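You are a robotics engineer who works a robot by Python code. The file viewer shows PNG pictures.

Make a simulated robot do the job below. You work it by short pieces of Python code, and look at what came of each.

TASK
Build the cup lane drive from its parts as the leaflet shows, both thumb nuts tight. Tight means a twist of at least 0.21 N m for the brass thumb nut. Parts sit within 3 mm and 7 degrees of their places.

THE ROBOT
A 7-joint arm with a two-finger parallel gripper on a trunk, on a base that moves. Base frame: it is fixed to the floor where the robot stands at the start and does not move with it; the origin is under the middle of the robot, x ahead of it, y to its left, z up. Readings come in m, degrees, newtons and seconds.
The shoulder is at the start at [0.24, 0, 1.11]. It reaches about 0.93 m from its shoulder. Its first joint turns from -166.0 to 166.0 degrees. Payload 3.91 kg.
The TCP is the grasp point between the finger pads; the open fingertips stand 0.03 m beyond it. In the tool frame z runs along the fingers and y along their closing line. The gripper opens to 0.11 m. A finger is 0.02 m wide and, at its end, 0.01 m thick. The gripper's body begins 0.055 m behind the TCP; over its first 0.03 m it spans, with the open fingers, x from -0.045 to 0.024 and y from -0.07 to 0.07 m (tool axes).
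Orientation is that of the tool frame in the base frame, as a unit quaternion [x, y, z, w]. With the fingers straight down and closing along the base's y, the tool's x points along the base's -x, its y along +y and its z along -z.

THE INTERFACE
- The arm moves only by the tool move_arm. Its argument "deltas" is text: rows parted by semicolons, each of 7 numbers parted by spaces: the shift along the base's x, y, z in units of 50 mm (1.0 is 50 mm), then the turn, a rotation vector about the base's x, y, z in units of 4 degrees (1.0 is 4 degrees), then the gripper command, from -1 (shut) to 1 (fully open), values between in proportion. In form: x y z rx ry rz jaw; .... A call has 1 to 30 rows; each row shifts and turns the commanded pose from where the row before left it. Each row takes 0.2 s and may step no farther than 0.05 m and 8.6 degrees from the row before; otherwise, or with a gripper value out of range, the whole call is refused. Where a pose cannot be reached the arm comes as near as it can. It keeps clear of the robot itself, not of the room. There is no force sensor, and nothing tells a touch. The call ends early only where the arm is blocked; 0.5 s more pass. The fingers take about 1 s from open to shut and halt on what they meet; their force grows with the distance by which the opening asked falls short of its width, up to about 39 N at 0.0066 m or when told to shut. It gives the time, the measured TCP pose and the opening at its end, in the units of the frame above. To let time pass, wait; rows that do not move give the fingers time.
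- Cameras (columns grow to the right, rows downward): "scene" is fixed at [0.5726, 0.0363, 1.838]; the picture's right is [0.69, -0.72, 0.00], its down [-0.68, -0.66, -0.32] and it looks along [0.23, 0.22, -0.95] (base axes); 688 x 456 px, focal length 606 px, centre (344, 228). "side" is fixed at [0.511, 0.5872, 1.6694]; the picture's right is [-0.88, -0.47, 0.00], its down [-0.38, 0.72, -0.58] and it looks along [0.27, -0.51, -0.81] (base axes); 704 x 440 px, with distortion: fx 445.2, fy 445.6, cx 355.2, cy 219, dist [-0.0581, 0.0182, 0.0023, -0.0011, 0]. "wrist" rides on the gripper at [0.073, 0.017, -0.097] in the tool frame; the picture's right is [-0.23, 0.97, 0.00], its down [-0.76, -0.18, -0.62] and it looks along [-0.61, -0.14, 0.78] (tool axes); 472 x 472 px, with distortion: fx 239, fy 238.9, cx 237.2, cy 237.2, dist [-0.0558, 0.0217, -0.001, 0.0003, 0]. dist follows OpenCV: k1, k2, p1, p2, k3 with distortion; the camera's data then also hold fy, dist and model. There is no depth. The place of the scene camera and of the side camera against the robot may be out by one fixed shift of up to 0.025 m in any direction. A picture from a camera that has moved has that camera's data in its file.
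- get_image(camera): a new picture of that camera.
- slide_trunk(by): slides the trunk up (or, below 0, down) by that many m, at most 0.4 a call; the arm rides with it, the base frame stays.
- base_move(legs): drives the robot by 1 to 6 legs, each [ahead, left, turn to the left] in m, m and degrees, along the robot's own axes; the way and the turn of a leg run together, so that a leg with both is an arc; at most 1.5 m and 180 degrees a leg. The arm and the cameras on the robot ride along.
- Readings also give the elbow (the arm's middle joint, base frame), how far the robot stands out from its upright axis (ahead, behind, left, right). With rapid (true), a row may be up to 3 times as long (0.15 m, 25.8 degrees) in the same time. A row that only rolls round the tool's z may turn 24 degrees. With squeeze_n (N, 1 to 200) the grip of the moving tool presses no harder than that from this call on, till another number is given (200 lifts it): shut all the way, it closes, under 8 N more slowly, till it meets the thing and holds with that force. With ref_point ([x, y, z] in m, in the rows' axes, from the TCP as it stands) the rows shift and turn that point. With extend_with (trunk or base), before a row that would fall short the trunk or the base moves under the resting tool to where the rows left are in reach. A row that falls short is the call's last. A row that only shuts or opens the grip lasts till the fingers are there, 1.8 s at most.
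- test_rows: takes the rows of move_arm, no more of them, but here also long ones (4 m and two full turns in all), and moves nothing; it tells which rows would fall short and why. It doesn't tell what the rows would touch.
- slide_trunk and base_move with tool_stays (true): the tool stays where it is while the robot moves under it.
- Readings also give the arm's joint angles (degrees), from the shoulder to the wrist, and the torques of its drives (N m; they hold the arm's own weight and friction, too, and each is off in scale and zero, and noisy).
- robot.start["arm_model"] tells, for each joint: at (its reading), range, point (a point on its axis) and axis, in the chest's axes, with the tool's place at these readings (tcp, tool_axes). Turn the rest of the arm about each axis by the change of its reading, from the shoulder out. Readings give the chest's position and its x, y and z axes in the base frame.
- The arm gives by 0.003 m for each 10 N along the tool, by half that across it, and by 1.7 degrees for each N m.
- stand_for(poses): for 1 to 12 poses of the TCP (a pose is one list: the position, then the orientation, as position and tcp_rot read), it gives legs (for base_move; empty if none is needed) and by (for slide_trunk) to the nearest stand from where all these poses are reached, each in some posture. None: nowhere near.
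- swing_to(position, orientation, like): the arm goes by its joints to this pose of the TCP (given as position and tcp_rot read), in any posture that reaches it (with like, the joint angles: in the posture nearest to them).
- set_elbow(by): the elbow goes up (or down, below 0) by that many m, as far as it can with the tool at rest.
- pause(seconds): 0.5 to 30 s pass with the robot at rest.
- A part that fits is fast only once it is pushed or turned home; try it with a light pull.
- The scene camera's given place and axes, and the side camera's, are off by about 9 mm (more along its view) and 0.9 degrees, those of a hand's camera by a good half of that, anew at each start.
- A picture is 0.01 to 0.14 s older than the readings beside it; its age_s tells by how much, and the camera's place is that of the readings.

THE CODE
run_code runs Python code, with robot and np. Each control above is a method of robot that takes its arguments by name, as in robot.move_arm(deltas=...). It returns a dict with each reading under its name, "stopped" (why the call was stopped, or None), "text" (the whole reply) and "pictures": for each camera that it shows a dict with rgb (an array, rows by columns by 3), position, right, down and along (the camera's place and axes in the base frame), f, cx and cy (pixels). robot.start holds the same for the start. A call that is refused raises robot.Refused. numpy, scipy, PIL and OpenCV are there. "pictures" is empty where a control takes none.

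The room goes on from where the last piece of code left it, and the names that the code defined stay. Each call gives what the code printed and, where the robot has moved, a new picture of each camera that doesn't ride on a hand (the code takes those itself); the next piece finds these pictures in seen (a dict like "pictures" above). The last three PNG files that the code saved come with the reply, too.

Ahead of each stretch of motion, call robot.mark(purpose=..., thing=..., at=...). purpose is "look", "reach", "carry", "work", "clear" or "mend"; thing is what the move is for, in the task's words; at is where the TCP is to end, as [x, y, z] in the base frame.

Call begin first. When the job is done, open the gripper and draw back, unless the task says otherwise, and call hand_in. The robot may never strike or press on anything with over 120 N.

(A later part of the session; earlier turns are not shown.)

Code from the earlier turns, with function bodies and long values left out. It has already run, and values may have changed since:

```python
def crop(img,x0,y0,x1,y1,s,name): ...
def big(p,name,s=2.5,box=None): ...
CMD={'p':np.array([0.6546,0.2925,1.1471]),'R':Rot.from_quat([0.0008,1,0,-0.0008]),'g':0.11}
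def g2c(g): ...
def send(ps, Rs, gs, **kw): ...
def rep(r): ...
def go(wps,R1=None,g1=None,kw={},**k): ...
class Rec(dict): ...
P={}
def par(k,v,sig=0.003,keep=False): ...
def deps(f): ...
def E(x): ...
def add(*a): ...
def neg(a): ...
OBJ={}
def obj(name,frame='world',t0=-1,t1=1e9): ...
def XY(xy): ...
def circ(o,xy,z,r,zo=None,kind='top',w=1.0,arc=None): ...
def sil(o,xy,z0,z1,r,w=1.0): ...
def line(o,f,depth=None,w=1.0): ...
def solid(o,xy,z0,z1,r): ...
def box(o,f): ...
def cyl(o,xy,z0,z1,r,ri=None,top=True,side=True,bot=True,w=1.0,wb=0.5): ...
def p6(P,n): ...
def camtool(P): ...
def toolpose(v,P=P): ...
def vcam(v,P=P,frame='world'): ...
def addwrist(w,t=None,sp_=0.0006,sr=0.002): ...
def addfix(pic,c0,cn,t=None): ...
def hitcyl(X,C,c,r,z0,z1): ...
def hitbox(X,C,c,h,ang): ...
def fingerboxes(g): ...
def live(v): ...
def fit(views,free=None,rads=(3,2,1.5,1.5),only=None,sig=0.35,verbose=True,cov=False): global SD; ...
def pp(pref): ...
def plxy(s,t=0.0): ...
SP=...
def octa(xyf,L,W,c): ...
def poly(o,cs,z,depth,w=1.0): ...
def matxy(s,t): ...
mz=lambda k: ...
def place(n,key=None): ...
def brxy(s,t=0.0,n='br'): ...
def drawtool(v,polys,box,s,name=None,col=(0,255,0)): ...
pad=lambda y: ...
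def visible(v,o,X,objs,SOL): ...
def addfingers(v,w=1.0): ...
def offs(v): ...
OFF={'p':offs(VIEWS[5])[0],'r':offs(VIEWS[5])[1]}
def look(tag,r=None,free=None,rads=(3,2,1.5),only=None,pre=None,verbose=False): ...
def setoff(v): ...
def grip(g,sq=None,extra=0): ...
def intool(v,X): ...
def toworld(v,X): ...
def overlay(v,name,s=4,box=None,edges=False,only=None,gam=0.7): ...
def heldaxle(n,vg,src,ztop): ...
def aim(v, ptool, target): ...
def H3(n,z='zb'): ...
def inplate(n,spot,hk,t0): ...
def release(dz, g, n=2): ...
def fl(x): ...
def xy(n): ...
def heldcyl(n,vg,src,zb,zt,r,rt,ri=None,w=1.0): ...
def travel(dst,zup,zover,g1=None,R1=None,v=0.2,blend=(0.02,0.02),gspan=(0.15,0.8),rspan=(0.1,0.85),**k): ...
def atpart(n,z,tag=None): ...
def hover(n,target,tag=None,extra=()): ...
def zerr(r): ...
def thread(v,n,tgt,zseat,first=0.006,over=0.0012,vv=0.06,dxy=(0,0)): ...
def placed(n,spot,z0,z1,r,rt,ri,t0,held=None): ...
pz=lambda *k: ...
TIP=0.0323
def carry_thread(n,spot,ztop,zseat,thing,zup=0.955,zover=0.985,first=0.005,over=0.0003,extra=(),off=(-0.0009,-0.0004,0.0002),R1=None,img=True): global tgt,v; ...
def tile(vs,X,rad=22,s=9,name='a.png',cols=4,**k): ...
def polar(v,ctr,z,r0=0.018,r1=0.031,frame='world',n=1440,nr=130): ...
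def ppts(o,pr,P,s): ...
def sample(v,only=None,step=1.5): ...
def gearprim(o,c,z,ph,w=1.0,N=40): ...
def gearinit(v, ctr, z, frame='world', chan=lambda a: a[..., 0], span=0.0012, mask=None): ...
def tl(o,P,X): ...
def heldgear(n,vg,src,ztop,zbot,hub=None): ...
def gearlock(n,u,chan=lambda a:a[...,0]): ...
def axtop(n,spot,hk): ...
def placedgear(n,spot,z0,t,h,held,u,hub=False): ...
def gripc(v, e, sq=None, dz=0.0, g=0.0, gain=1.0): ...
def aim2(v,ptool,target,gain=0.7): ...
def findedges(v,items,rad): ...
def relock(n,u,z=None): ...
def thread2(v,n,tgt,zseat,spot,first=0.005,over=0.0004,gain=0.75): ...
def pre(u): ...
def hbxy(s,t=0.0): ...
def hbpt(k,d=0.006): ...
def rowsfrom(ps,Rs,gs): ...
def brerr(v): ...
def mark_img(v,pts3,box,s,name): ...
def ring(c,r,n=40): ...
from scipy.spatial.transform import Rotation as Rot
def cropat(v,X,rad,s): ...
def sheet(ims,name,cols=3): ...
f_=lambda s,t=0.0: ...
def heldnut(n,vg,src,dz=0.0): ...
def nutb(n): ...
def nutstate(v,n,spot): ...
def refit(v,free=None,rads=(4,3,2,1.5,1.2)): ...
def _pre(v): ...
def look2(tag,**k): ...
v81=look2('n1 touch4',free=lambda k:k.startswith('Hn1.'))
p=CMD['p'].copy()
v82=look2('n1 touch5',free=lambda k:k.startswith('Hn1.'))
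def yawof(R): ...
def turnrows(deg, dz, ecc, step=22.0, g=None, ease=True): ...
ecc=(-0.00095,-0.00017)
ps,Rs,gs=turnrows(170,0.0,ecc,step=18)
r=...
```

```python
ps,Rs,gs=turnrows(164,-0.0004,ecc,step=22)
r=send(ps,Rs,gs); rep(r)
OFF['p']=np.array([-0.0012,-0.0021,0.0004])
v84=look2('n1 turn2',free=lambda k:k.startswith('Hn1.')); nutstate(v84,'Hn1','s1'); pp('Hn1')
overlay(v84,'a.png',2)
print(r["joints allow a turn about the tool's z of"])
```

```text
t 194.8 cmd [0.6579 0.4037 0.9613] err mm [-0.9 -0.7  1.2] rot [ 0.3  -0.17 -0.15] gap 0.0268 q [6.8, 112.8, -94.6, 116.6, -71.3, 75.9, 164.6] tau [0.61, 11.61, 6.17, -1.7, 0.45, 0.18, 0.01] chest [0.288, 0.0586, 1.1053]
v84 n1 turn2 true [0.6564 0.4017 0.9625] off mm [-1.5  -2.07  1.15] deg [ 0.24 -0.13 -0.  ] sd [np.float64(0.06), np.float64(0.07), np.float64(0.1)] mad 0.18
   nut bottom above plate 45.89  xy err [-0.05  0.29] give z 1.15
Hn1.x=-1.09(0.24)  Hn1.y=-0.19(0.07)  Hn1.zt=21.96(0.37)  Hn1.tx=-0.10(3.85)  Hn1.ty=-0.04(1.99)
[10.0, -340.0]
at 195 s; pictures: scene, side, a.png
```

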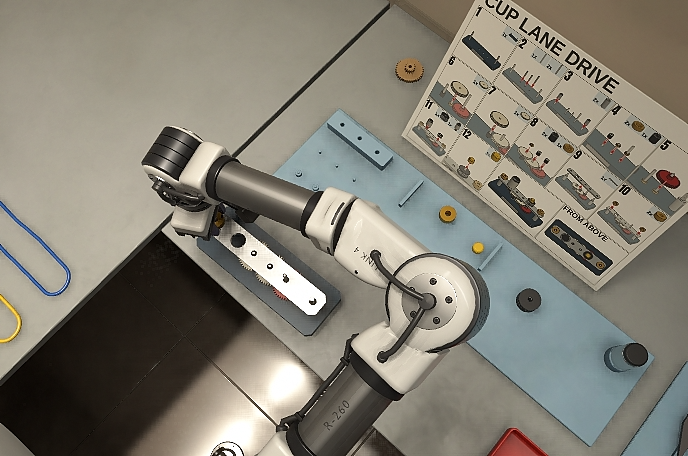

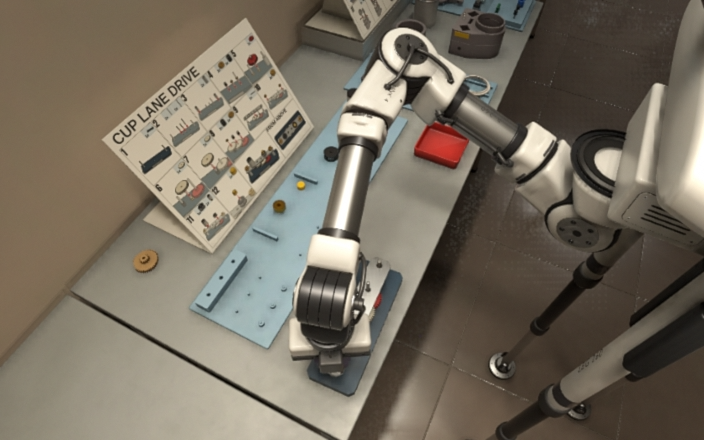

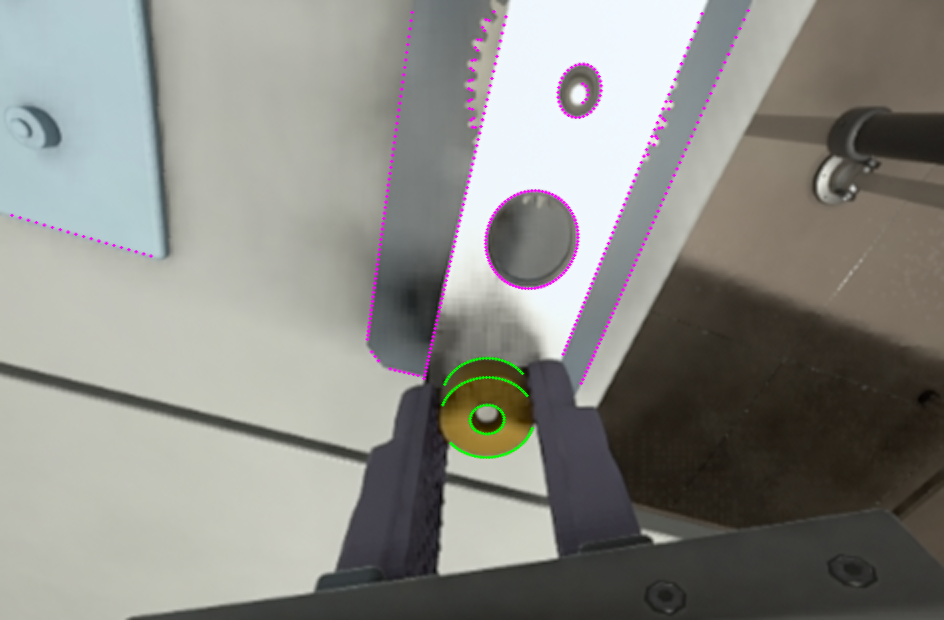

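```python
def worldnut(n,spot,top,t0):
    o=obj(n,'world',t0+0.5); c=SP[spot](P); par(n+'.x',c[0],0.0003); par(n+'.y',c[1],0.0003); par(n+'.z',top,0.002)
    zt=pz(n+'.z'); zb=pz(n+'.z',neg('nut.h'))
    circ(o,n,zt,'nut.rt',zb,'top',1.0); circ(o,n,zt,'nut.ri',None,'hole',1.0); circ(o,n,zb,'nut.r',zt,'bot',0.2); sil(o,n,zb,zt,'nut.r',1.0); solid(o,n,zb,zt,'nut.r')
    return o
OBJ['Hn1']['t1']=v84['t']
worldnut('N1','s1',0.0625,v84['t'])
NOFF=np.array([-0.0012,-0.0021,-0.0003])
def rewind(deg,dst,sq,gopen=0.037):
    p0=CMD['p'].copy()
    ps,Rs,_=turnrows(-deg,0.0,(0,0),step=23.5)
    n=len(ps); ps=[p0+(dst-p0)*min(1,(i+1)/(n*0.5)) for i in range(n)]
    r=send([p0]+ps+[ps[-1]],[CMD['R']]+Rs+[Rs[-1]],[gopen]*(n+1)+[0.0],squeeze_n=sq); rep(r); return r
def nutlook(tag,n):
    v=look2(tag,free=lambda k:k==n+'.z'); print('   nut top above plate %.2f (%.2f)  tau7 %.2f'%(P[n+'.z']*1e3,SD[n+'.z']*1e3,v['w']['tau'][6]), 'nut in tool',np.round(intool(v,np.r_[xy(n),P['pl.z']+P[n+'.z']])*1e3,2)); return v
def relax(n,v):
    # a new parameter for the next height
    pass
def gripz(top): return P['pl.z']+top+TIP-0.0105
dst=np.r_[SP['s1'](P),gripz(0.0625)]-NOFF
print(CMD['p'],dst)
r=rewind(330,dst,8)
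OFF['p']=NOFF.copy()
v85=nutlook('n1 regrip1','N1')
overlay(v85,'a.png',2)
```

```text
[0.6579 0.4037 0.9613] [0.6573 0.4047 0.9626]
t 200.4 cmd [0.6573 0.4047 0.9626] err mm [-0.5 -1.7 -0.4] rot [-0.16 -0.16 -0.22] gap 0.0267 q [5.8, 91.4, -81.7, 116.5, -85.1, 96.9, -160.8] tau [0.14, 13.05, 8.72, -0.7, 0.19, -0.05, -0.03] chest [0.289, 0.0595, 1.1074]
v85 n1 regrip1 true [0.6559 0.4017 0.9622] off mm [-1.41 -2.97 -0.42] deg [-0.15 -0.1  -0.17] sd [np.float64(0.05), np.float64(0.07), np.float64(0.11)] mad 0.16
   nut top above plate 62.70 (0.14)  tau7 -0.03 nut in tool [-0.91 -0.2  21.48]
at 200 s; pictures: scene, side, a.png
```

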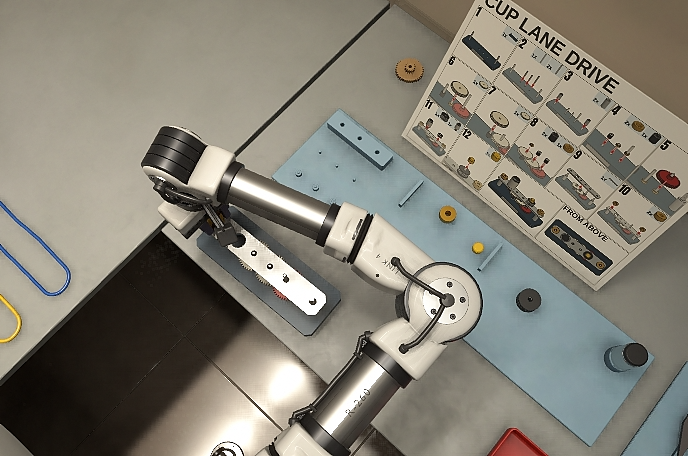

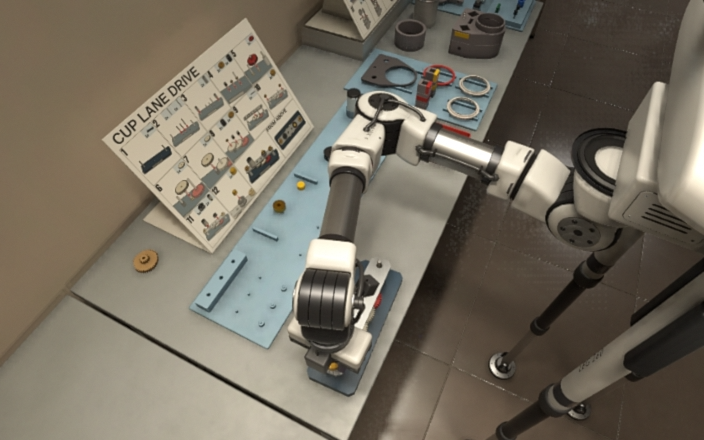

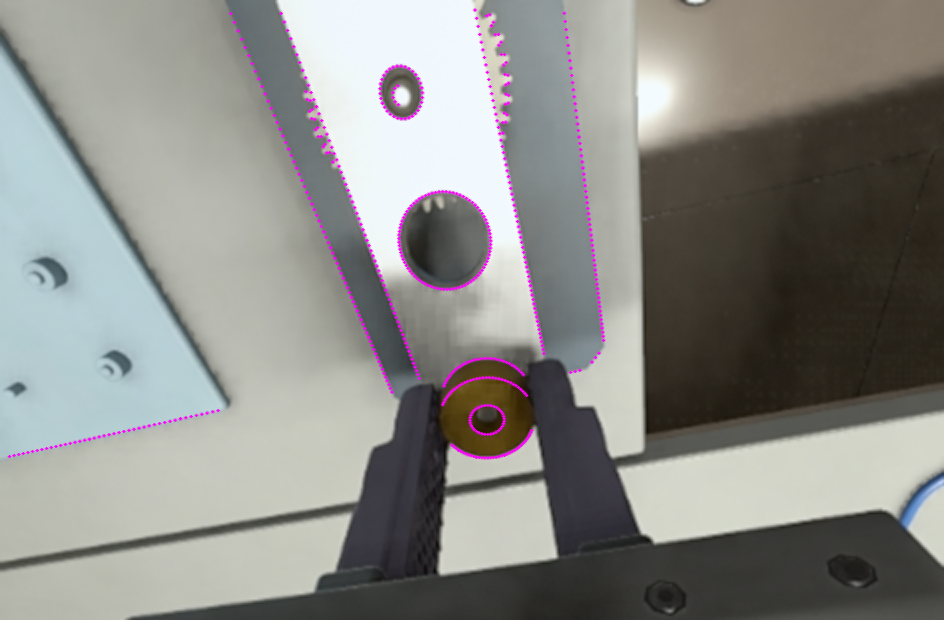

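```python
def stroke(deg,dz,spot,v,n,step=22,pre=0.0):
    e=intool(v,np.r_[xy(n),P['pl.z']+P[n+'.z']]); e3=np.array([e[0],e[1],0.0])
    p0=CMD['p'].copy(); R0=CMD['R']; c1=np.r_[SP[spot](P)-NOFF[:2],p0[2]]; c0=p0+R0.apply(e3)
    _,Rs,gs=turnrows(deg,0,(0,0),step=step); ps=[]; cum=0; Rp=R0
    for R in Rs:
        cum+=np.degrees((R*Rp.inv()).magnitude()); Rp=R
        b=min(1,cum/120); ps.append(c0+(c1-c0)*b-R.apply(e3)+[0,0,dz*cum/deg-pre*min(1,cum/30)])
    r=send(ps,Rs,gs); rep(r); return r
r=stroke(328,-0.00115,'s1',v85,'N1',pre=0.0004)
P['N1.z']-=0.00115
v86=nutlook('n1 stroke2','N1')
overlay(v86,'a.png',2)
print([robot.get_image(camera='wrist').get('joint torques') for i in range(2)])
```

```text
t 204.0 cmd [0.6577 0.4038 0.961 ] err mm [-1.6 -1.8  0.9] rot [ 0.15  0.05 -0.31] gap 0.0263 q [6.9, 111.5, -94.0, 116.6, -72.2, 77.0, 163.2] tau [0.19, 12.63, 8.05, -1.73, 0.64, 0.3, -0.06] chest [0.289, 0.0598, 1.106]
v86 n1 stroke2 true [0.6568 0.4013 0.9608] off mm [-0.89 -2.48 -0.2 ] deg [ 0.1   0.01 -0.27] sd [np.float64(0.06), np.float64(0.07), np.float64(0.1)] mad 0.16
   nut top above plate 61.70 (0.13)  tau7 -0.06 nut in tool [-1.37 -0.13 21.16]
[None, None]
at 204 s; pictures: scene, side, a.png
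```

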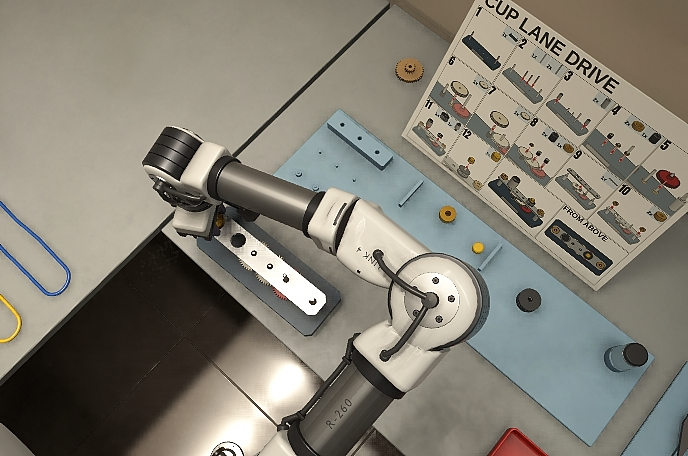

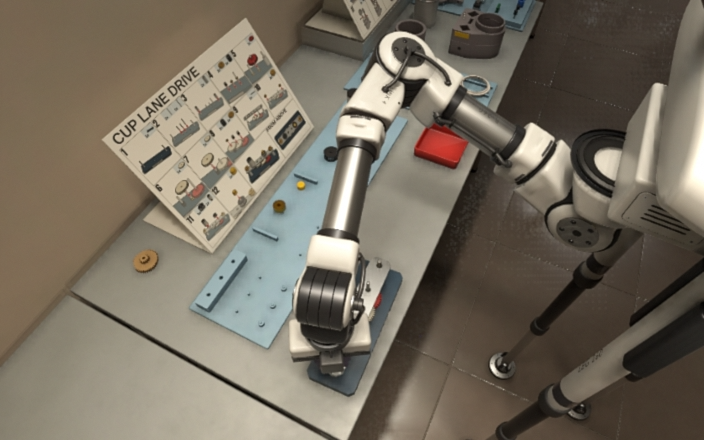

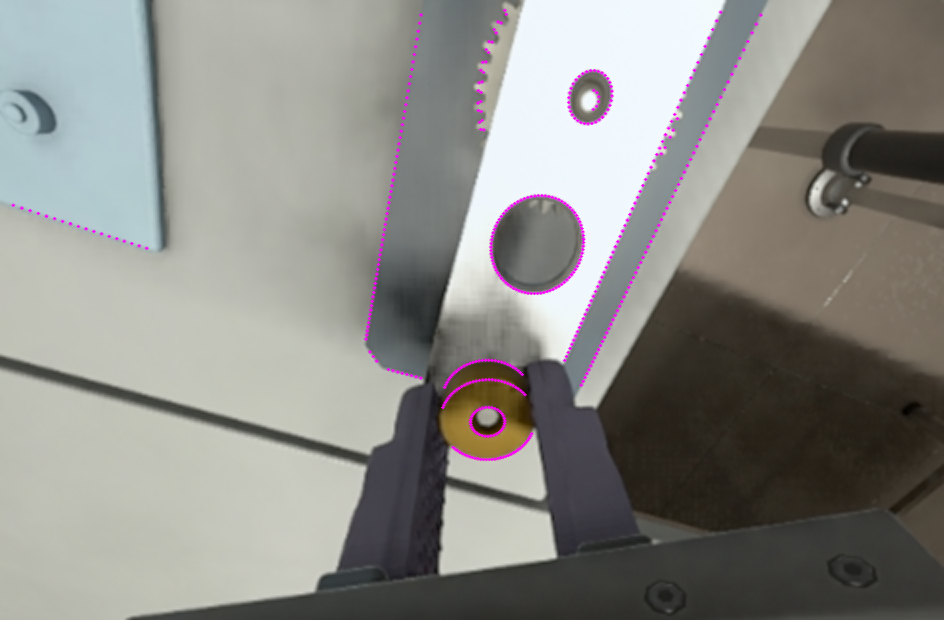

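```python
def cycle(n,spot,tag,deg=330,back=330,sq=8):
    dst=np.r_[SP[spot](P),gripz(P[n+'.z'])]-NOFF
    r=rewind(back,dst,sq); OFF['p']=NOFF.copy()
    v=nutlook(tag+' regrip',n)
    if r['stopped'] or not 0.024<r['finger_gap']<0.029: return None
    d=min(deg,168-r['joint angles'][6]+3)
    r=stroke(d,-0.00125*d/360,spot,v,n,pre=0.0003)
    P[n+'.z']-=0.00125*d/360; PRI=None
    return nutlook(tag+' stroke',n)
u=cycle('N1','s1','n1 3',back=332)
if u is not None and P['N1.z']>0.0601 and u['w']['tau'][6]<0.1:
    u=cycle('N1','s1','n1 4')
overlay(u,'a.png',2)
```

```text
t 210.2 cmd [0.6573 0.4047 0.9618] err mm [-1.4 -1.6 -0.9] rot [ 0.32  0.18 -0.09] gap 0.0272 q [5.9, 91.3, -81.0, 116.4, -84.6, 97.2, -165.2] tau [0.53, 13.34, 8.83, -0.82, -0.03, 0.01, -0.01] chest [0.2892, 0.0596, 1.1019]
v87 n1 3 regrip true [0.6561 0.4018 0.9614] off mm [-1.18 -2.85 -0.4 ] deg [0.18 0.2  0.06] sd [np.float64(0.04), np.float64(0.07), np.float64(0.1)] mad 0.15
   nut top above plate 61.53 (0.13)  tau7 -0.01 nut in tool [-0.67 -0.13 21.87]
t 213.8 cmd [0.6576 0.404  0.9603] err mm [-2.1 -0.7 -0.6] rot [ 0.31  0.1  -0.  ] gap 0.0264 q [6.9, 110.3, -93.5, 116.6, -73.2, 77.7, 161.4] tau [1.5, 12.65, 6.28, -2.29, 0.01, 0.51, -0.01] chest [0.2899, 0.0593, 1.1078]
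v88 n1 3 stroke true [0.6564 0.4019 0.9603] off mm [-1.19 -2.15 -0.08] deg [ 0.22 -0.02  0.05] sd [np.float64(0.06), np.float64(0.07), np.float64(0.1)] mad 0.16
   nut top above plate 60.44 (0.13)  tau7 -0.01 nut in tool [-0.65 -0.1  21.85]
t 219.4 cmd [0.6573 0.4047 0.9605] err mm [-1.8 -1.3 -1.3] rot [0.24 0.09 0.16] gap 0.0268 q [5.8, 91.1, -81.2, 116.4, -85.0, 97.2, -165.3] tau [0.48, 13.39, 8.78, -0.97, 0.03, 0.02, -0.05] chest [0.2907, 0.0595, 1.1023]
v89 n1 4 regrip true [0.6561 0.4019 0.9598] off mm [-1.26 -2.73 -0.75] deg [0.08 0.1  0.18] sd [np.float64(0.05), np.float64(0.06), np.float64(0.1)] mad 0.14
   nut top above plate 60.49 (0.13)  tau7 -0.05 nut in tool [-0.58 -0.16 21.3 ]
t 223.0 cmd [0.6575 0.4041 0.9591] err mm [-1.6 -1.8 -0.3] rot [ 0.41  0.05 -0.26] gap 0.0264 q [7.0, 109.3, -93.1, 116.7, -73.9, 78.4, 161.7] tau [2.04, 13.19, 7.59, -3.16, -0.22, 0.56, 0.02] chest [0.2882, 0.0593, 1.106]
v90 n1 4 stroke true [0.6565 0.4018 0.9582] off mm [-1.02 -2.32 -0.91] deg [ 0.32  0.14 -0.09] sd [np.float64(0.06), np.float64(0.07), np.float64(0.1)] mad 0.16
   nut top above plate 59.44 (0.13)  tau7 0.02 nut in tool [-0.75 -0.11 20.74]
at 223 s; pictures: scene, side, a.png
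```

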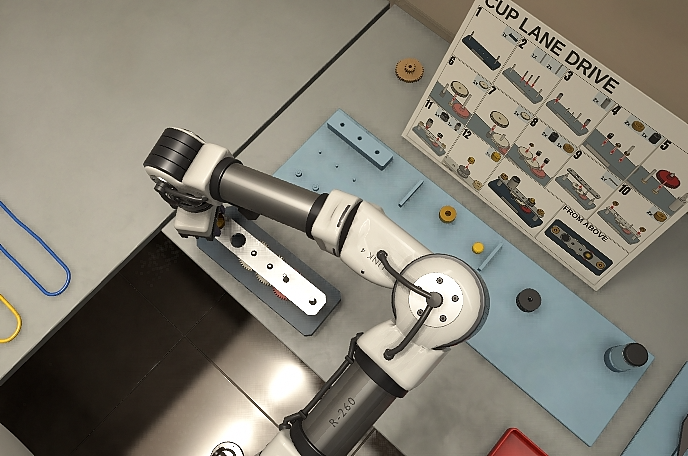

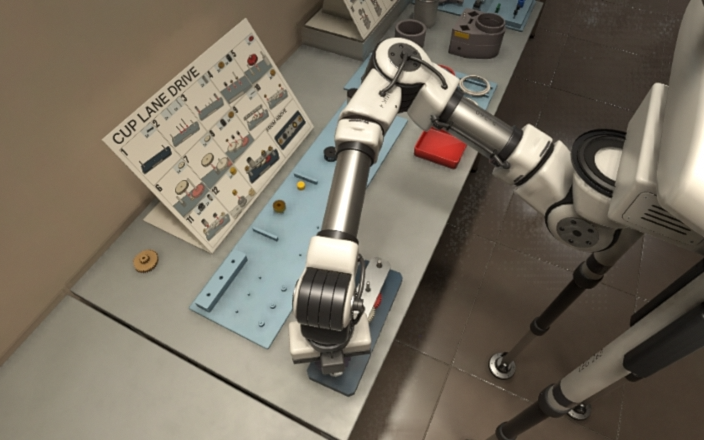

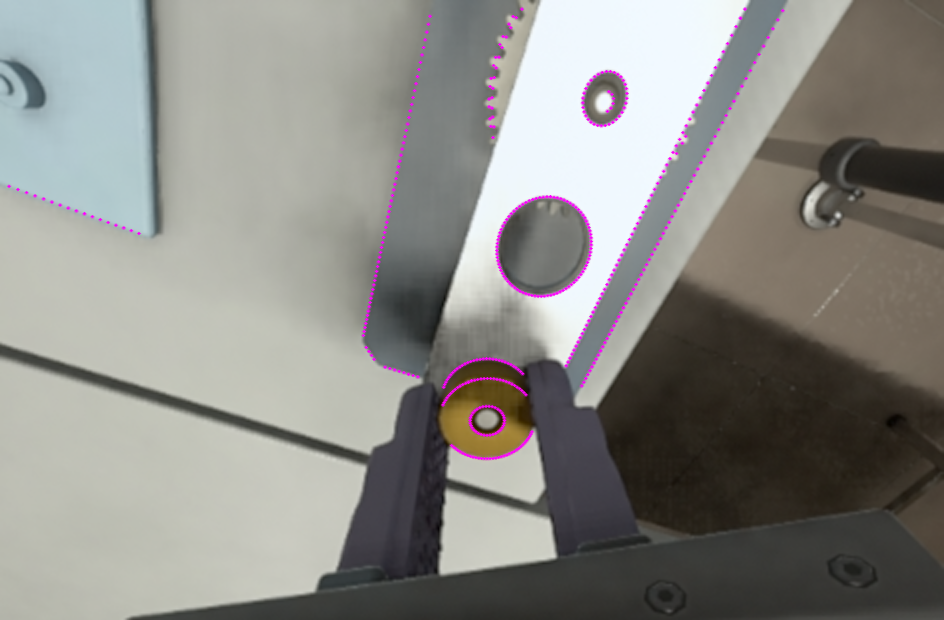

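```python
dst=np.r_[SP['s1'](P),gripz(P['N1.z'])]-NOFF
r=rewind(330,dst,9); OFF['p']=NOFF.copy()
v=nutlook('n1 5 regrip','N1')
r=stroke(130,-0.00125*130/360,'s1',v,'N1',pre=0.0002)
E1=intool(v,np.r_[xy('N1'),P['pl.z']+P['N1.z']])[:2]
tot=130
def nudge(deg,ecc,step=13):
    ps,Rs,gs=turnrows(deg,-0.00125*deg/360,ecc,step=step,ease=False)
    r=send(ps,Rs,gs)
    er=np.degrees((Rot.from_quat(r['tcp_rot'])*CMD['R'].inv()).as_rotvec())
    print('  +%d deg: tau7 %.2f  lag %.2f  j7 %.1f gap %.4f'%(deg,r['joint torques'][6],er[2],r['joint angles'][6],r['finger_gap']))
    return r
while r['joint torques'][6]<0.06 and tot<300 and not r['stopped']:
    r=nudge(25,E1); tot+=25
print('total',tot)
P['N1.z']-=0.00125*tot/360
v92=nutlook('n1 seat','N1')
overlay(v92,'a.png',2)
```

```text
t 228.4 cmd [0.6573 0.4047 0.9595] err mm [-1.6 -2.1 -0.4] rot [-0.16 -0.01  0.16] gap 0.0269 q [5.7, 91.6, -81.5, 116.3, -84.8, 97.0, -165.3] tau [0.93, 13.61, 8.97, -1.58, -0.45, 0.06, -0.04] chest [0.2886, 0.0593, 1.1014]
v91 n1 5 regrip true [0.656  0.4021 0.9585] off mm [-1.33 -2.6  -1.03] deg [-0.2  -0.06  0.22] sd [np.float64(0.04), np.float64(0.06), np.float64(0.1)] mad 0.16
   nut top above plate 59.43 (0.13)  tau7 -0.04 nut in tool [-0.56 -0.17 21.08]
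t 230.2 cmd [0.657  0.4051 0.9589] err mm [-1.1 -2.5 -0.2] rot [ 0.03  0.11 -0.19] gap 0.0263 q [6.3, 95.4, -84.7, 116.3, -82.6, 92.3, -35.5] tau [0.52, 13.84, 9.27, -2.24, -0.51, -0.36, 0.08] chest [0.2885, 0.0595, 1.106]
total 130
v92 n1 seat true [0.6559 0.4028 0.9582] off mm [-1.02 -2.29 -0.67] deg [ 0.02  0.18 -0.15] sd [np.float64(0.1), np.float64(0.08), np.float64(0.23)] mad 0.23
   nut top above plate 59.07 (0.23)  tau7 0.08 nut in tool [-0.36 -0.08 21.16]
at 230 s; pictures: scene, side, a.png
```

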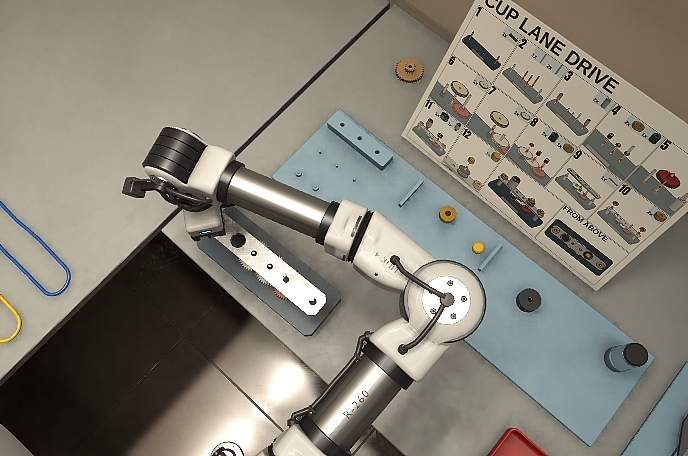

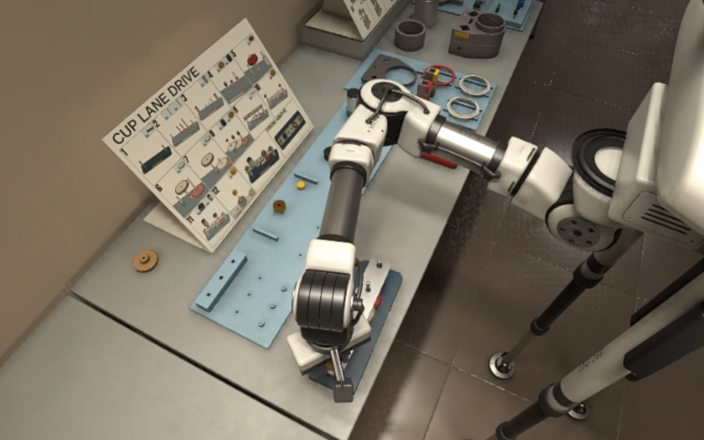

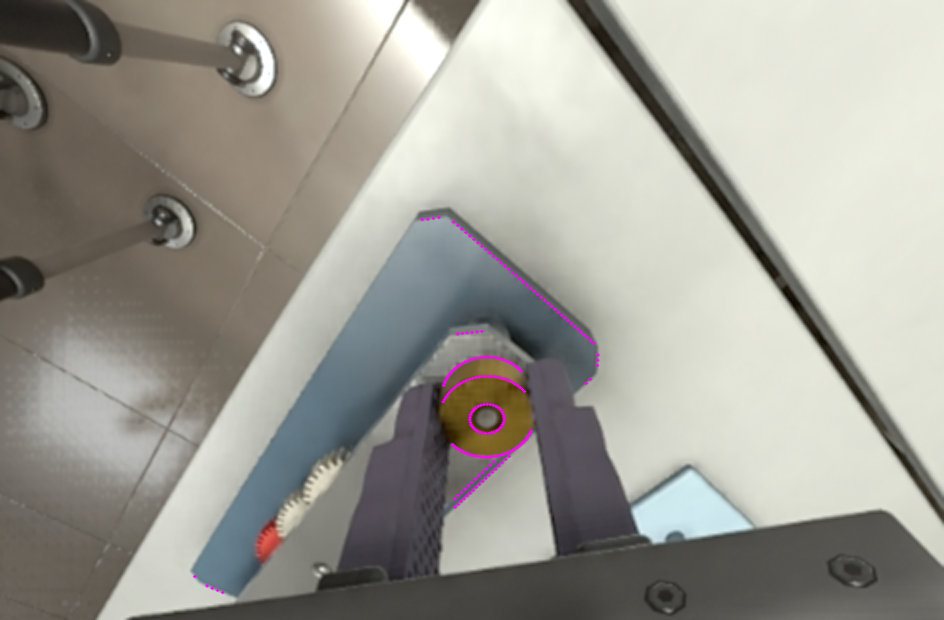

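```python
def nudge(deg,ecc,step=13,sq=None,dzk=1.0):
    ps,Rs,gs=turnrows(deg,-0.00125*deg/360*dzk,ecc,step=step,ease=False)
    r=send(ps,Rs,gs,**({} if sq is None else {'squeeze_n':sq}))
    er=np.degrees((Rot.from_quat(r['tcp_rot'])*CMD['R'].inv()).as_rotvec())
    print('  +%d deg: tau7 %.2f  lag %.2f  j7 %.1f gap %.4f'%(deg,r['joint torques'][6],er[2],r['joint angles'][6],r['finger_gap']), r['joint torques'])
    return r
r=nudge(10,E1,step=5,sq=22)
v93=nutlook('n1 tight1','N1')
```

```text
+10 deg: tau7 0.08  lag -0.16  j7 -25.6 gap 0.0261 [0.44, 13.49, 8.72, -1.38, 0.08, -0.19, 0.08]
v93 n1 tight1 true [0.656 0.403 0.958] off mm [-0.99 -2.17 -0.8 ] deg [-0.07  0.16  0.04] sd [np.float64(0.08), np.float64(0.09), np.float64(0.16)] mad 0.18
   nut top above plate 58.83 (0.17)  tau7 0.08 nut in tool [-0.38 -0.2  21.23]
at 231 s; pictures: scene, side
```

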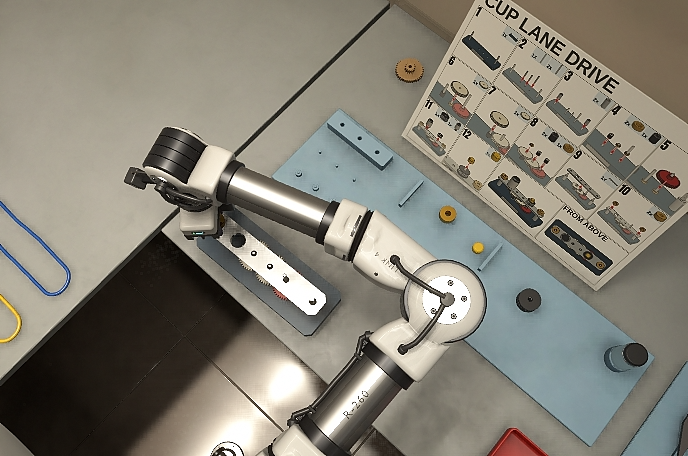

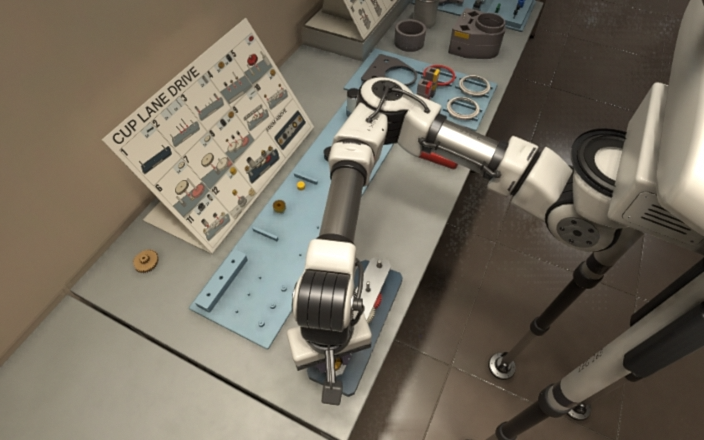

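```python
for i in range(2):
    r=nudge(12,E1,step=6)
    if r['joint torques'][6]>0.25: break
v94=nutlook('n1 tight2','N1')
overlay(v94,'a.png',2)
```

```text
+12 deg: tau7 0.06  lag 0.05  j7 -13.8 gap 0.0261 [0.61, 13.65, 9.12, -2.31, -0.48, -0.56, 0.06]
  +12 deg: tau7 0.10  lag 0.33  j7 -2.2 gap 0.0261 [0.71, 13.68, 8.82, -2.38, -0.38, -0.41, 0.1]
v94 n1 tight2 true [0.6562 0.403  0.9579] off mm [-1.03 -2.25 -0.86] deg [0.02 0.19 0.51] sd [np.float64(0.07), np.float64(0.12), np.float64(0.16)] mad 0.25
   nut top above plate 58.74 (0.20)  tau7 0.10 nut in tool [-0.39 -0.21 21.17]
at 233 s; pictures: scene, side, a.png
```

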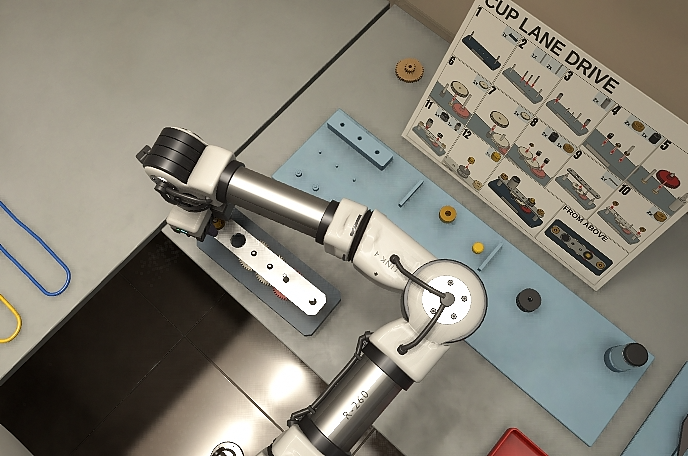

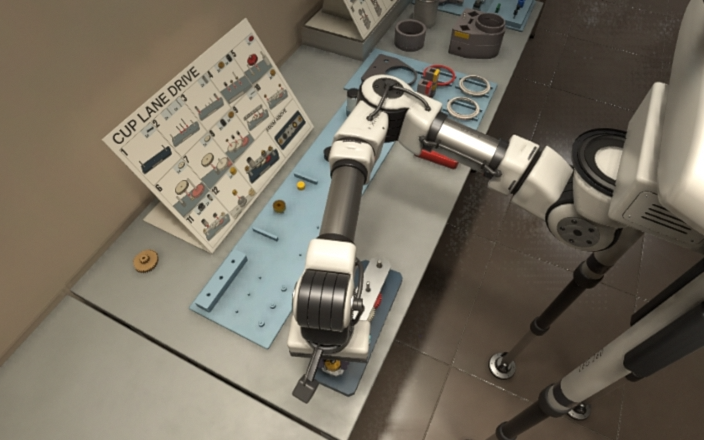

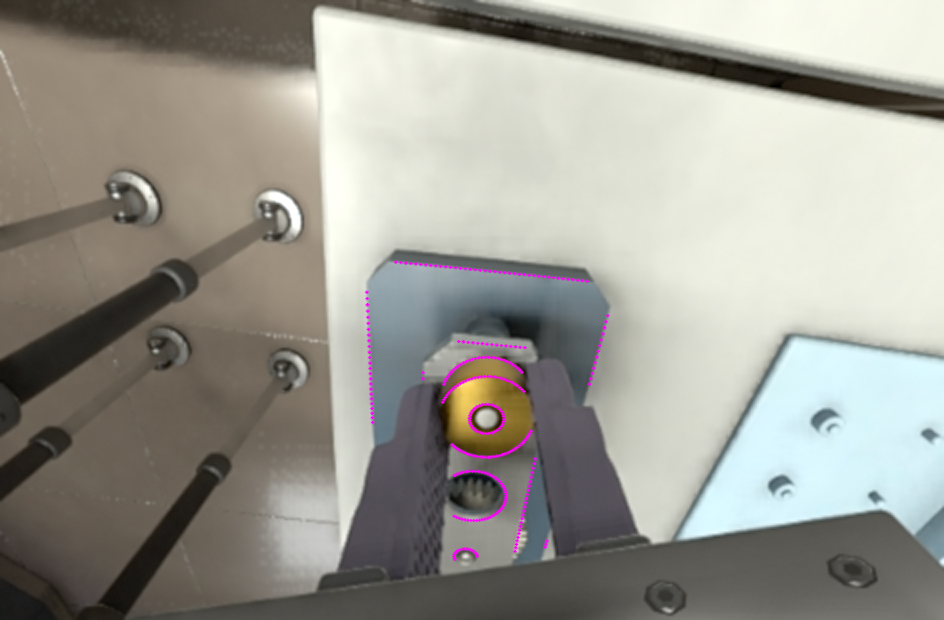

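```python
for i in range(4):
    r=nudge(15,E1,step=7.5)
    if r['joint torques'][6]>0.2: break
v95=nutlook('n1 tight3','N1')
overlay(v95,'a.png',2)
```

```text
+15 deg: tau7 0.10  lag 0.22  j7 12.9 gap 0.0261 [0.74, 13.49, 9.03, -2.57, -0.48, -0.49, 0.1]
  +15 deg: tau7 0.13  lag 0.30  j7 27.6 gap 0.0261 [0.71, 13.72, 9.04, -2.87, -0.51, -0.43, 0.13]
  +15 deg: tau7 0.19  lag 0.41  j7 42.3 gap 0.0261 [0.41, 13.66, 8.95, -3.24, -0.49, -0.39, 0.19]
  +15 deg: tau7 0.24  lag 0.62  j7 56.8 gap 0.0261 [1.96, 13.87, 8.34, -3.42, -0.57, 0.17, 0.24]
v95 n1 tight3 true [0.6566 0.4028 0.9579] off mm [-1.19 -2.21 -0.68] deg [-0.    0.27  0.51] sd [np.float64(0.11), np.float64(0.09), np.float64(0.18)] mad 0.2
   nut top above plate 58.85 (0.18)  tau7 0.24 nut in tool [-0.42 -0.17 21.04]
at 235 s; pictures: scene, side, a.png
```

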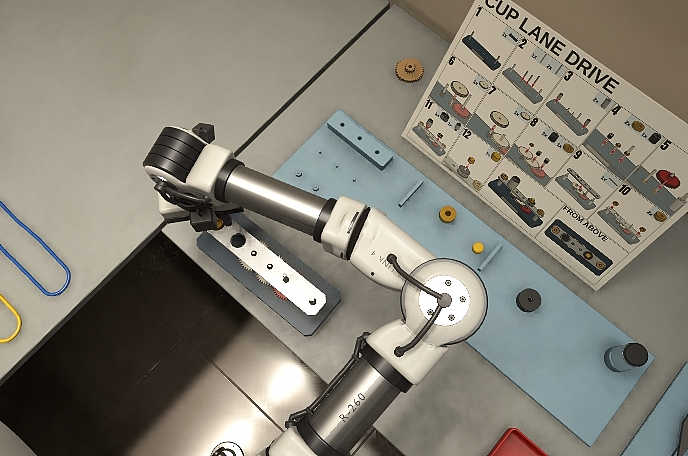

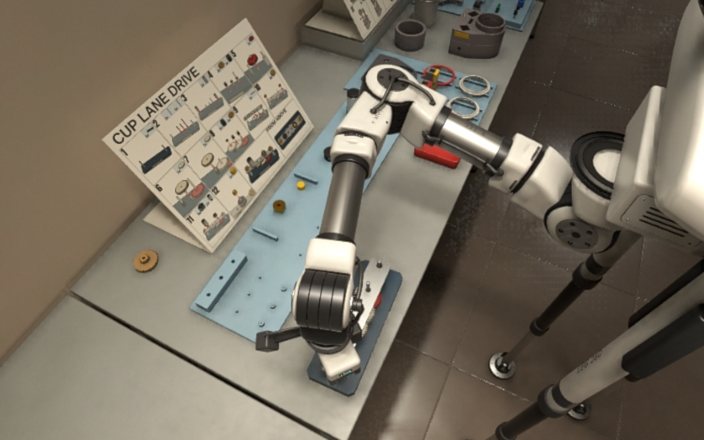

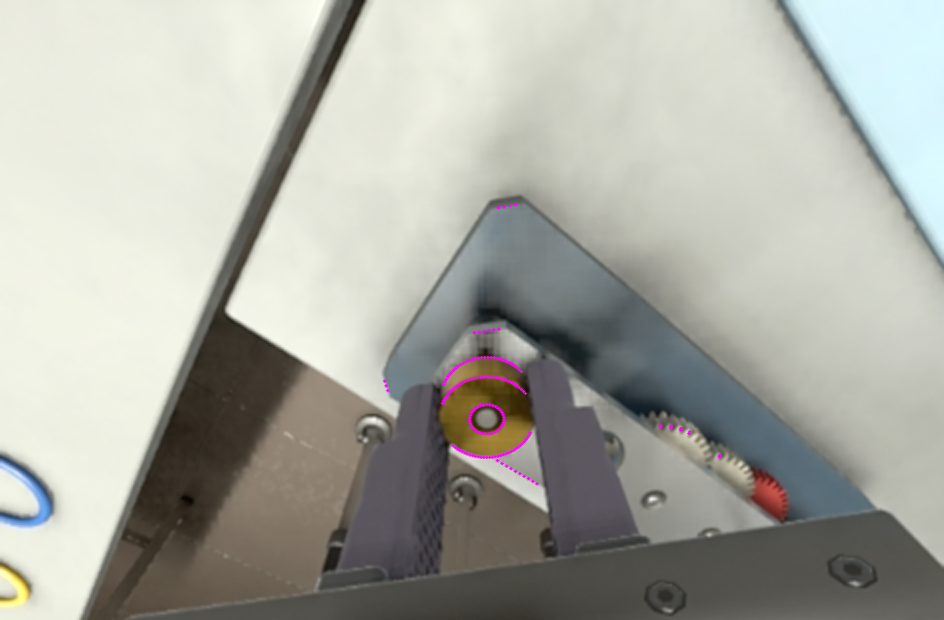

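```python
for i in range(3):
    r=nudge(15,E1,step=7.5,sq=28,dzk=0.5)
    if r['joint torques'][6]>0.33: break
v96=nutlook('n1 tight4','N1')
overlay(v96,'a.png',2)
```

```text
+15 deg: tau7 0.22  lag 0.20  j7 71.8 gap 0.0261 [1.47, 13.99, 8.87, -3.03, -0.66, 0.2, 0.22]
  +15 deg: tau7 0.23  lag 0.73  j7 86.2 gap 0.0262 [1.44, 12.98, 8.48, -3.16, -0.45, 0.31, 0.23]
  +15 deg: tau7 0.04  lag -0.00  j7 101.7 gap 0.0270 [0.7, 12.95, 8.51, -1.27, 0.5, 0.06, 0.04]
v96 n1 tight4 true [0.658  0.4027 0.9578] off mm [ 0.11 -1.85 -0.71] deg [-0.14  0.01  0.1 ] sd [np.float64(0.08), np.float64(0.06), np.float64(0.11)] mad 0.21
   nut top above plate 58.69 (0.13)  tau7 0.04 nut in tool [-1.88 -0.14 21.09]
at 238 s; pictures: scene, side, a.png
```

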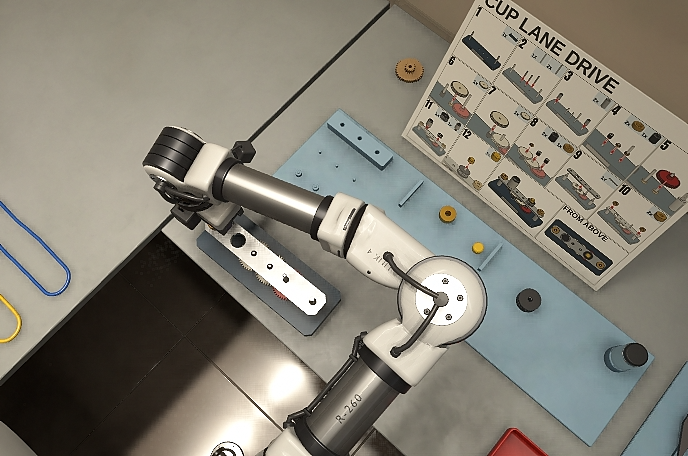

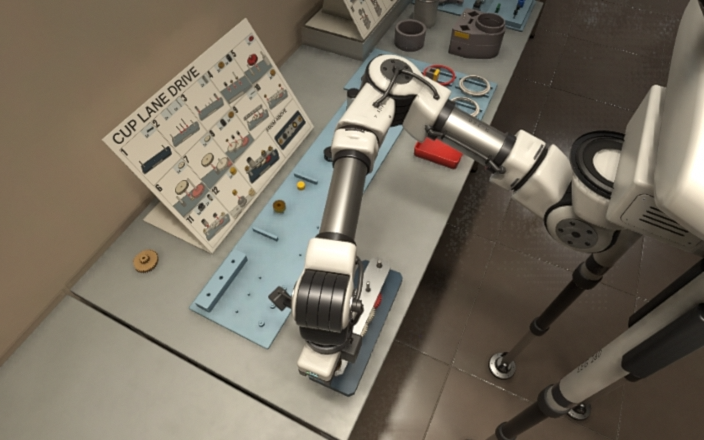

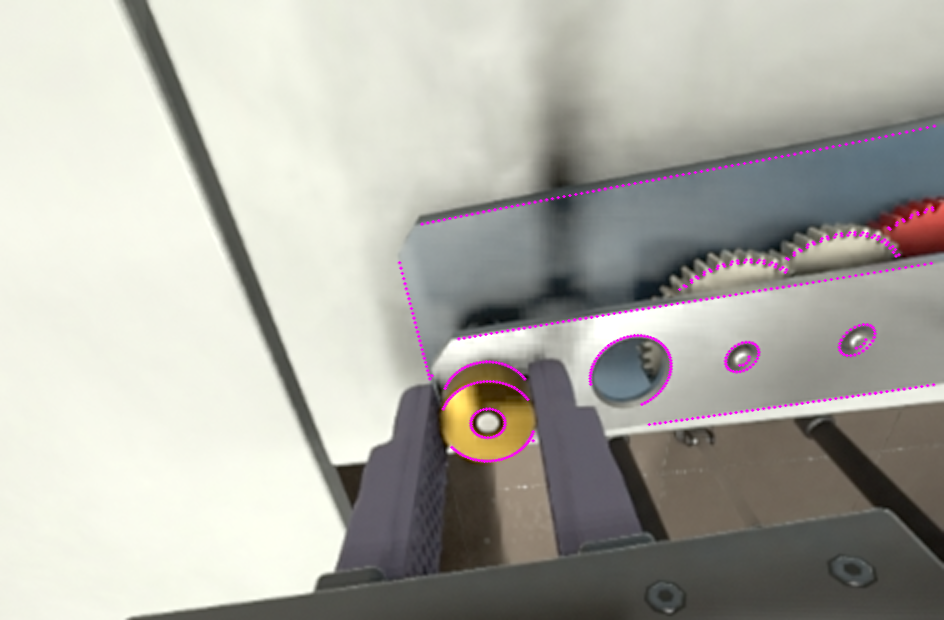

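```python
def nudge2(deg,spot,ecc,step=5,sq=None):
    e3=np.array([ecc[0],ecc[1],0.0]); p0=CMD['p'].copy(); c0=p0+CMD['R'].apply(e3); c1=np.r_[SP[spot](P)-NOFF[:2],p0[2]]
    _,Rs,gs=turnrows(deg,0,(0,0),step=step,ease=False); n=len(Rs)
    ps=[c0+(c1-c0)*(i+1)/n-R.apply(e3) for i,R in enumerate(Rs)]
    r=send(ps,Rs,gs,**({} if sq is None else {'squeeze_n':sq}))
    er=np.degrees((Rot.from_quat(r['tcp_rot'])*CMD['R'].inv()).as_rotvec())
    print('  +%d deg: tau7 %.2f  lag %.2f  j7 %.1f gap %.4f'%(deg,r['joint torques'][6],er[2],r['joint angles'][6],r['finger_gap']), r['joint torques'])
    return r
E1=intool(v96,np.r_[xy('N1'),P['pl.z']+P['N1.z']])[:2]
r=nudge2(8,'s1',E1*0.8,step=4,sq=200)
v97=nutlook('n1 tight5','N1')
print(r['text'])
```

```text
+8 deg: tau7 0.03  lag -0.03  j7 109.4 gap 0.0265 [1.36, 13.41, 7.92, -2.29, 0.02, 0.6, 0.03]
v97 n1 tight5 true [0.6584 0.4024 0.9578] off mm [-0.41 -2.14 -0.63] deg [0.03 0.16 0.07] sd [np.float64(0.08), np.float64(0.06), np.float64(0.11)] mad 0.2
   nut top above plate 58.84 (0.12)  tau7 0.03 nut in tool [-2.24 -0.13 21.02]
clock: 239.0
position: [0.6573, 0.4038, 0.9578]
tcp_rot: [1.0, -0.009, -0.001, -0.001]
finger_gap: 0.0265
joint angles: [7.0, 105.0, -90.0, 116.2, -76.5, 83.3, 109.4]
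joint torques: [1.36, 13.41, 7.92, -2.29, 0.02, 0.6, 0.03]
elbow: [0.7393, 0.0479, 1.1959]
joints allow a turn about the tool's z of: [70.0, -280.0]
trunk travel left (down, up): [-0.62, 0.063]
robot x, y, heading: [0.1484, 0.0605, -0.0]
stands out: [0.659, 0.34, 0.4, 0.34]
chest position: [0.2894, 0.0594, 1.1018]
chest axes: [[1.0, -0.0016, 0.0001], [0.0016, 1.0, -0.0002], [-0.0001, 0.0002, 1.0]]
at 239 s; pictures: scene, side
```

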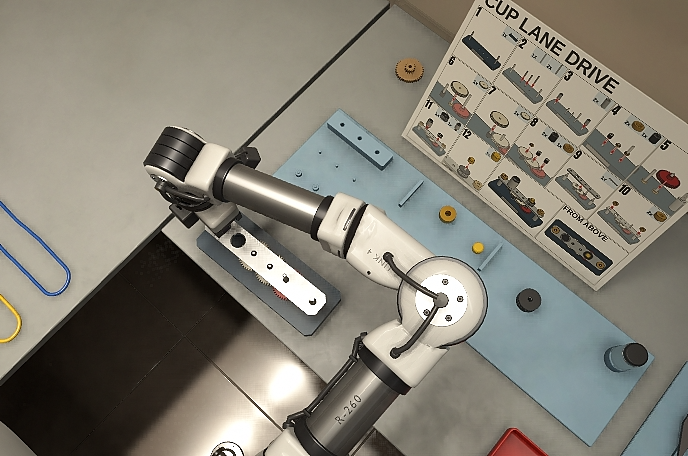

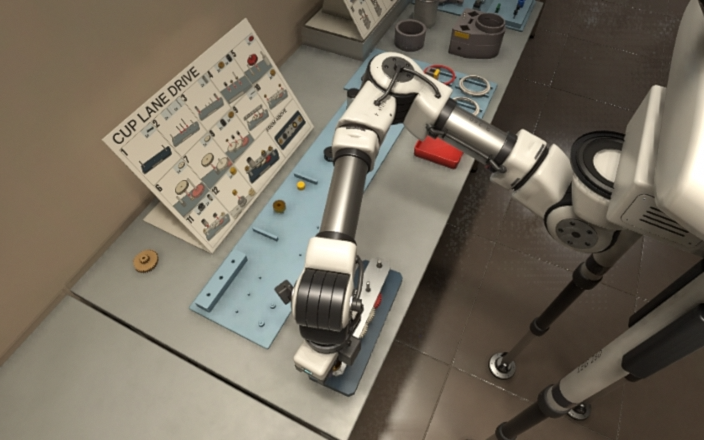

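```python
E1=intool(v97,np.r_[xy('N1'),P['pl.z']+P['N1.z']])[:2]
for i in range(4):
    r=nudge2(9,'s1',E1,step=4.5)
    if r['joint torques'][6]>0.29: break
v98=nutlook('n1 tight6','N1')
overlay(v98,'a.png',2)
```

```text
+9 deg: tau7 0.30  lag 0.48  j7 117.8 gap 0.0261 [0.7, 13.19, 8.37, -2.44, 0.09, -0.05, 0.3]
v98 n1 tight6 true [0.6594 0.4018 0.9579] off mm [-0.06 -2.3  -0.6 ] deg [0.16 0.11 0.83] sd [np.float64(0.08), np.float64(0.06), np.float64(0.1)] mad 0.2
   nut top above plate 58.80 (0.12)  tau7 0.30 nut in tool [-3.34 -0.13 21.1 ]
at 240 s; pictures: scene, side, a.png
```

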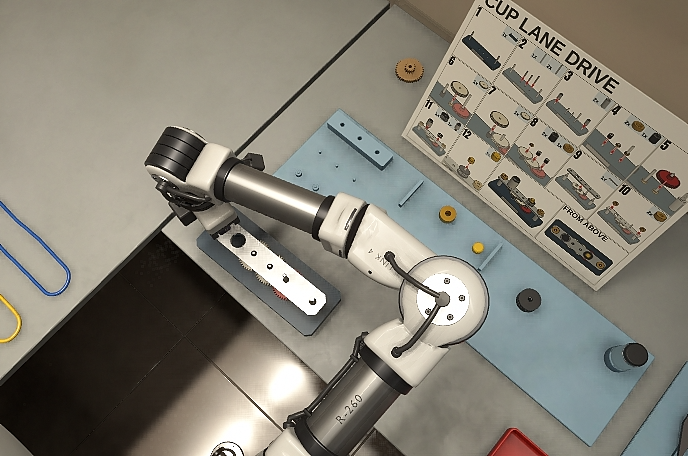

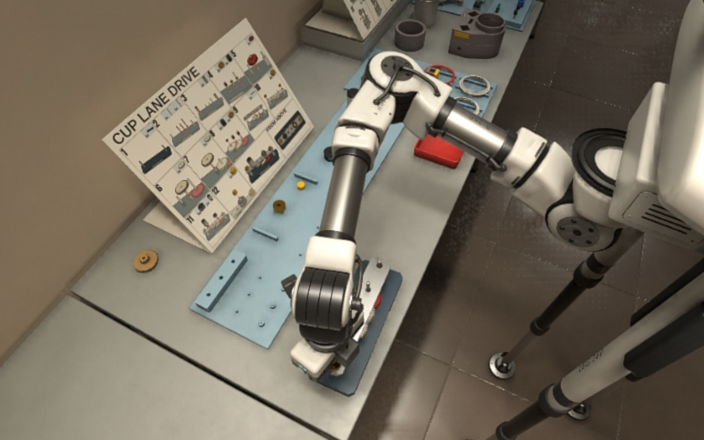

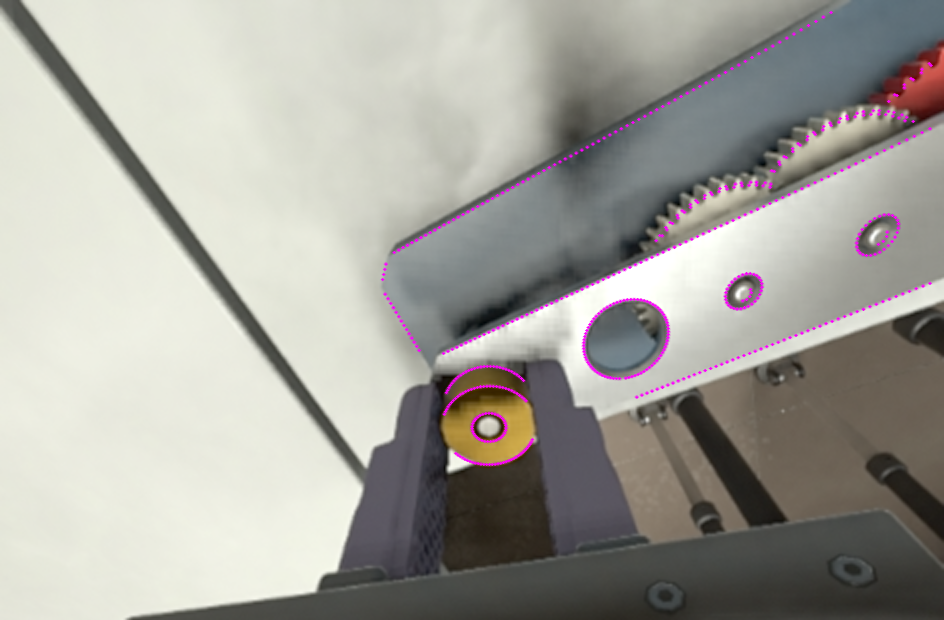

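```python
E1=intool(v98,np.r_[xy('N1'),P['pl.z']+P['N1.z']])[:2]
ps,Rs,gs=turnrows(10,0,E1,step=5,ease=False)
r=send(ps,Rs,gs); rep(r)
OFF['p']=np.array([-0.0003,-0.0022,-0.0006])
v99=nutlook('n1 tight7','N1')
overlay(v99,'a.png',2)
```

```text
t 240.6 cmd [0.6593 0.4036 0.9585] err mm [-0.6 -3.  -1.3] rot [0.15 0.21 0.66] gap 0.0261 q [7.1, 105.2, -90.9, 116.4, -76.5, 82.3, 127.6] tau [0.74, 12.45, 8.13, -2.45, 0.19, 0.07, 0.34] chest [0.2888, 0.0599, 1.108]
v99 n1 tight7 true [0.6592 0.4013 0.9578] off mm [-0.1  -2.26 -0.63] deg [0.13 0.18 0.75] sd [np.float64(0.08), np.float64(0.06), np.float64(0.1)] mad 0.18
   nut top above plate 58.70 (0.13)  tau7 0.34 nut in tool [-3.26 -0.12 21.17]
at 241 s; pictures: scene, side, a.png
```

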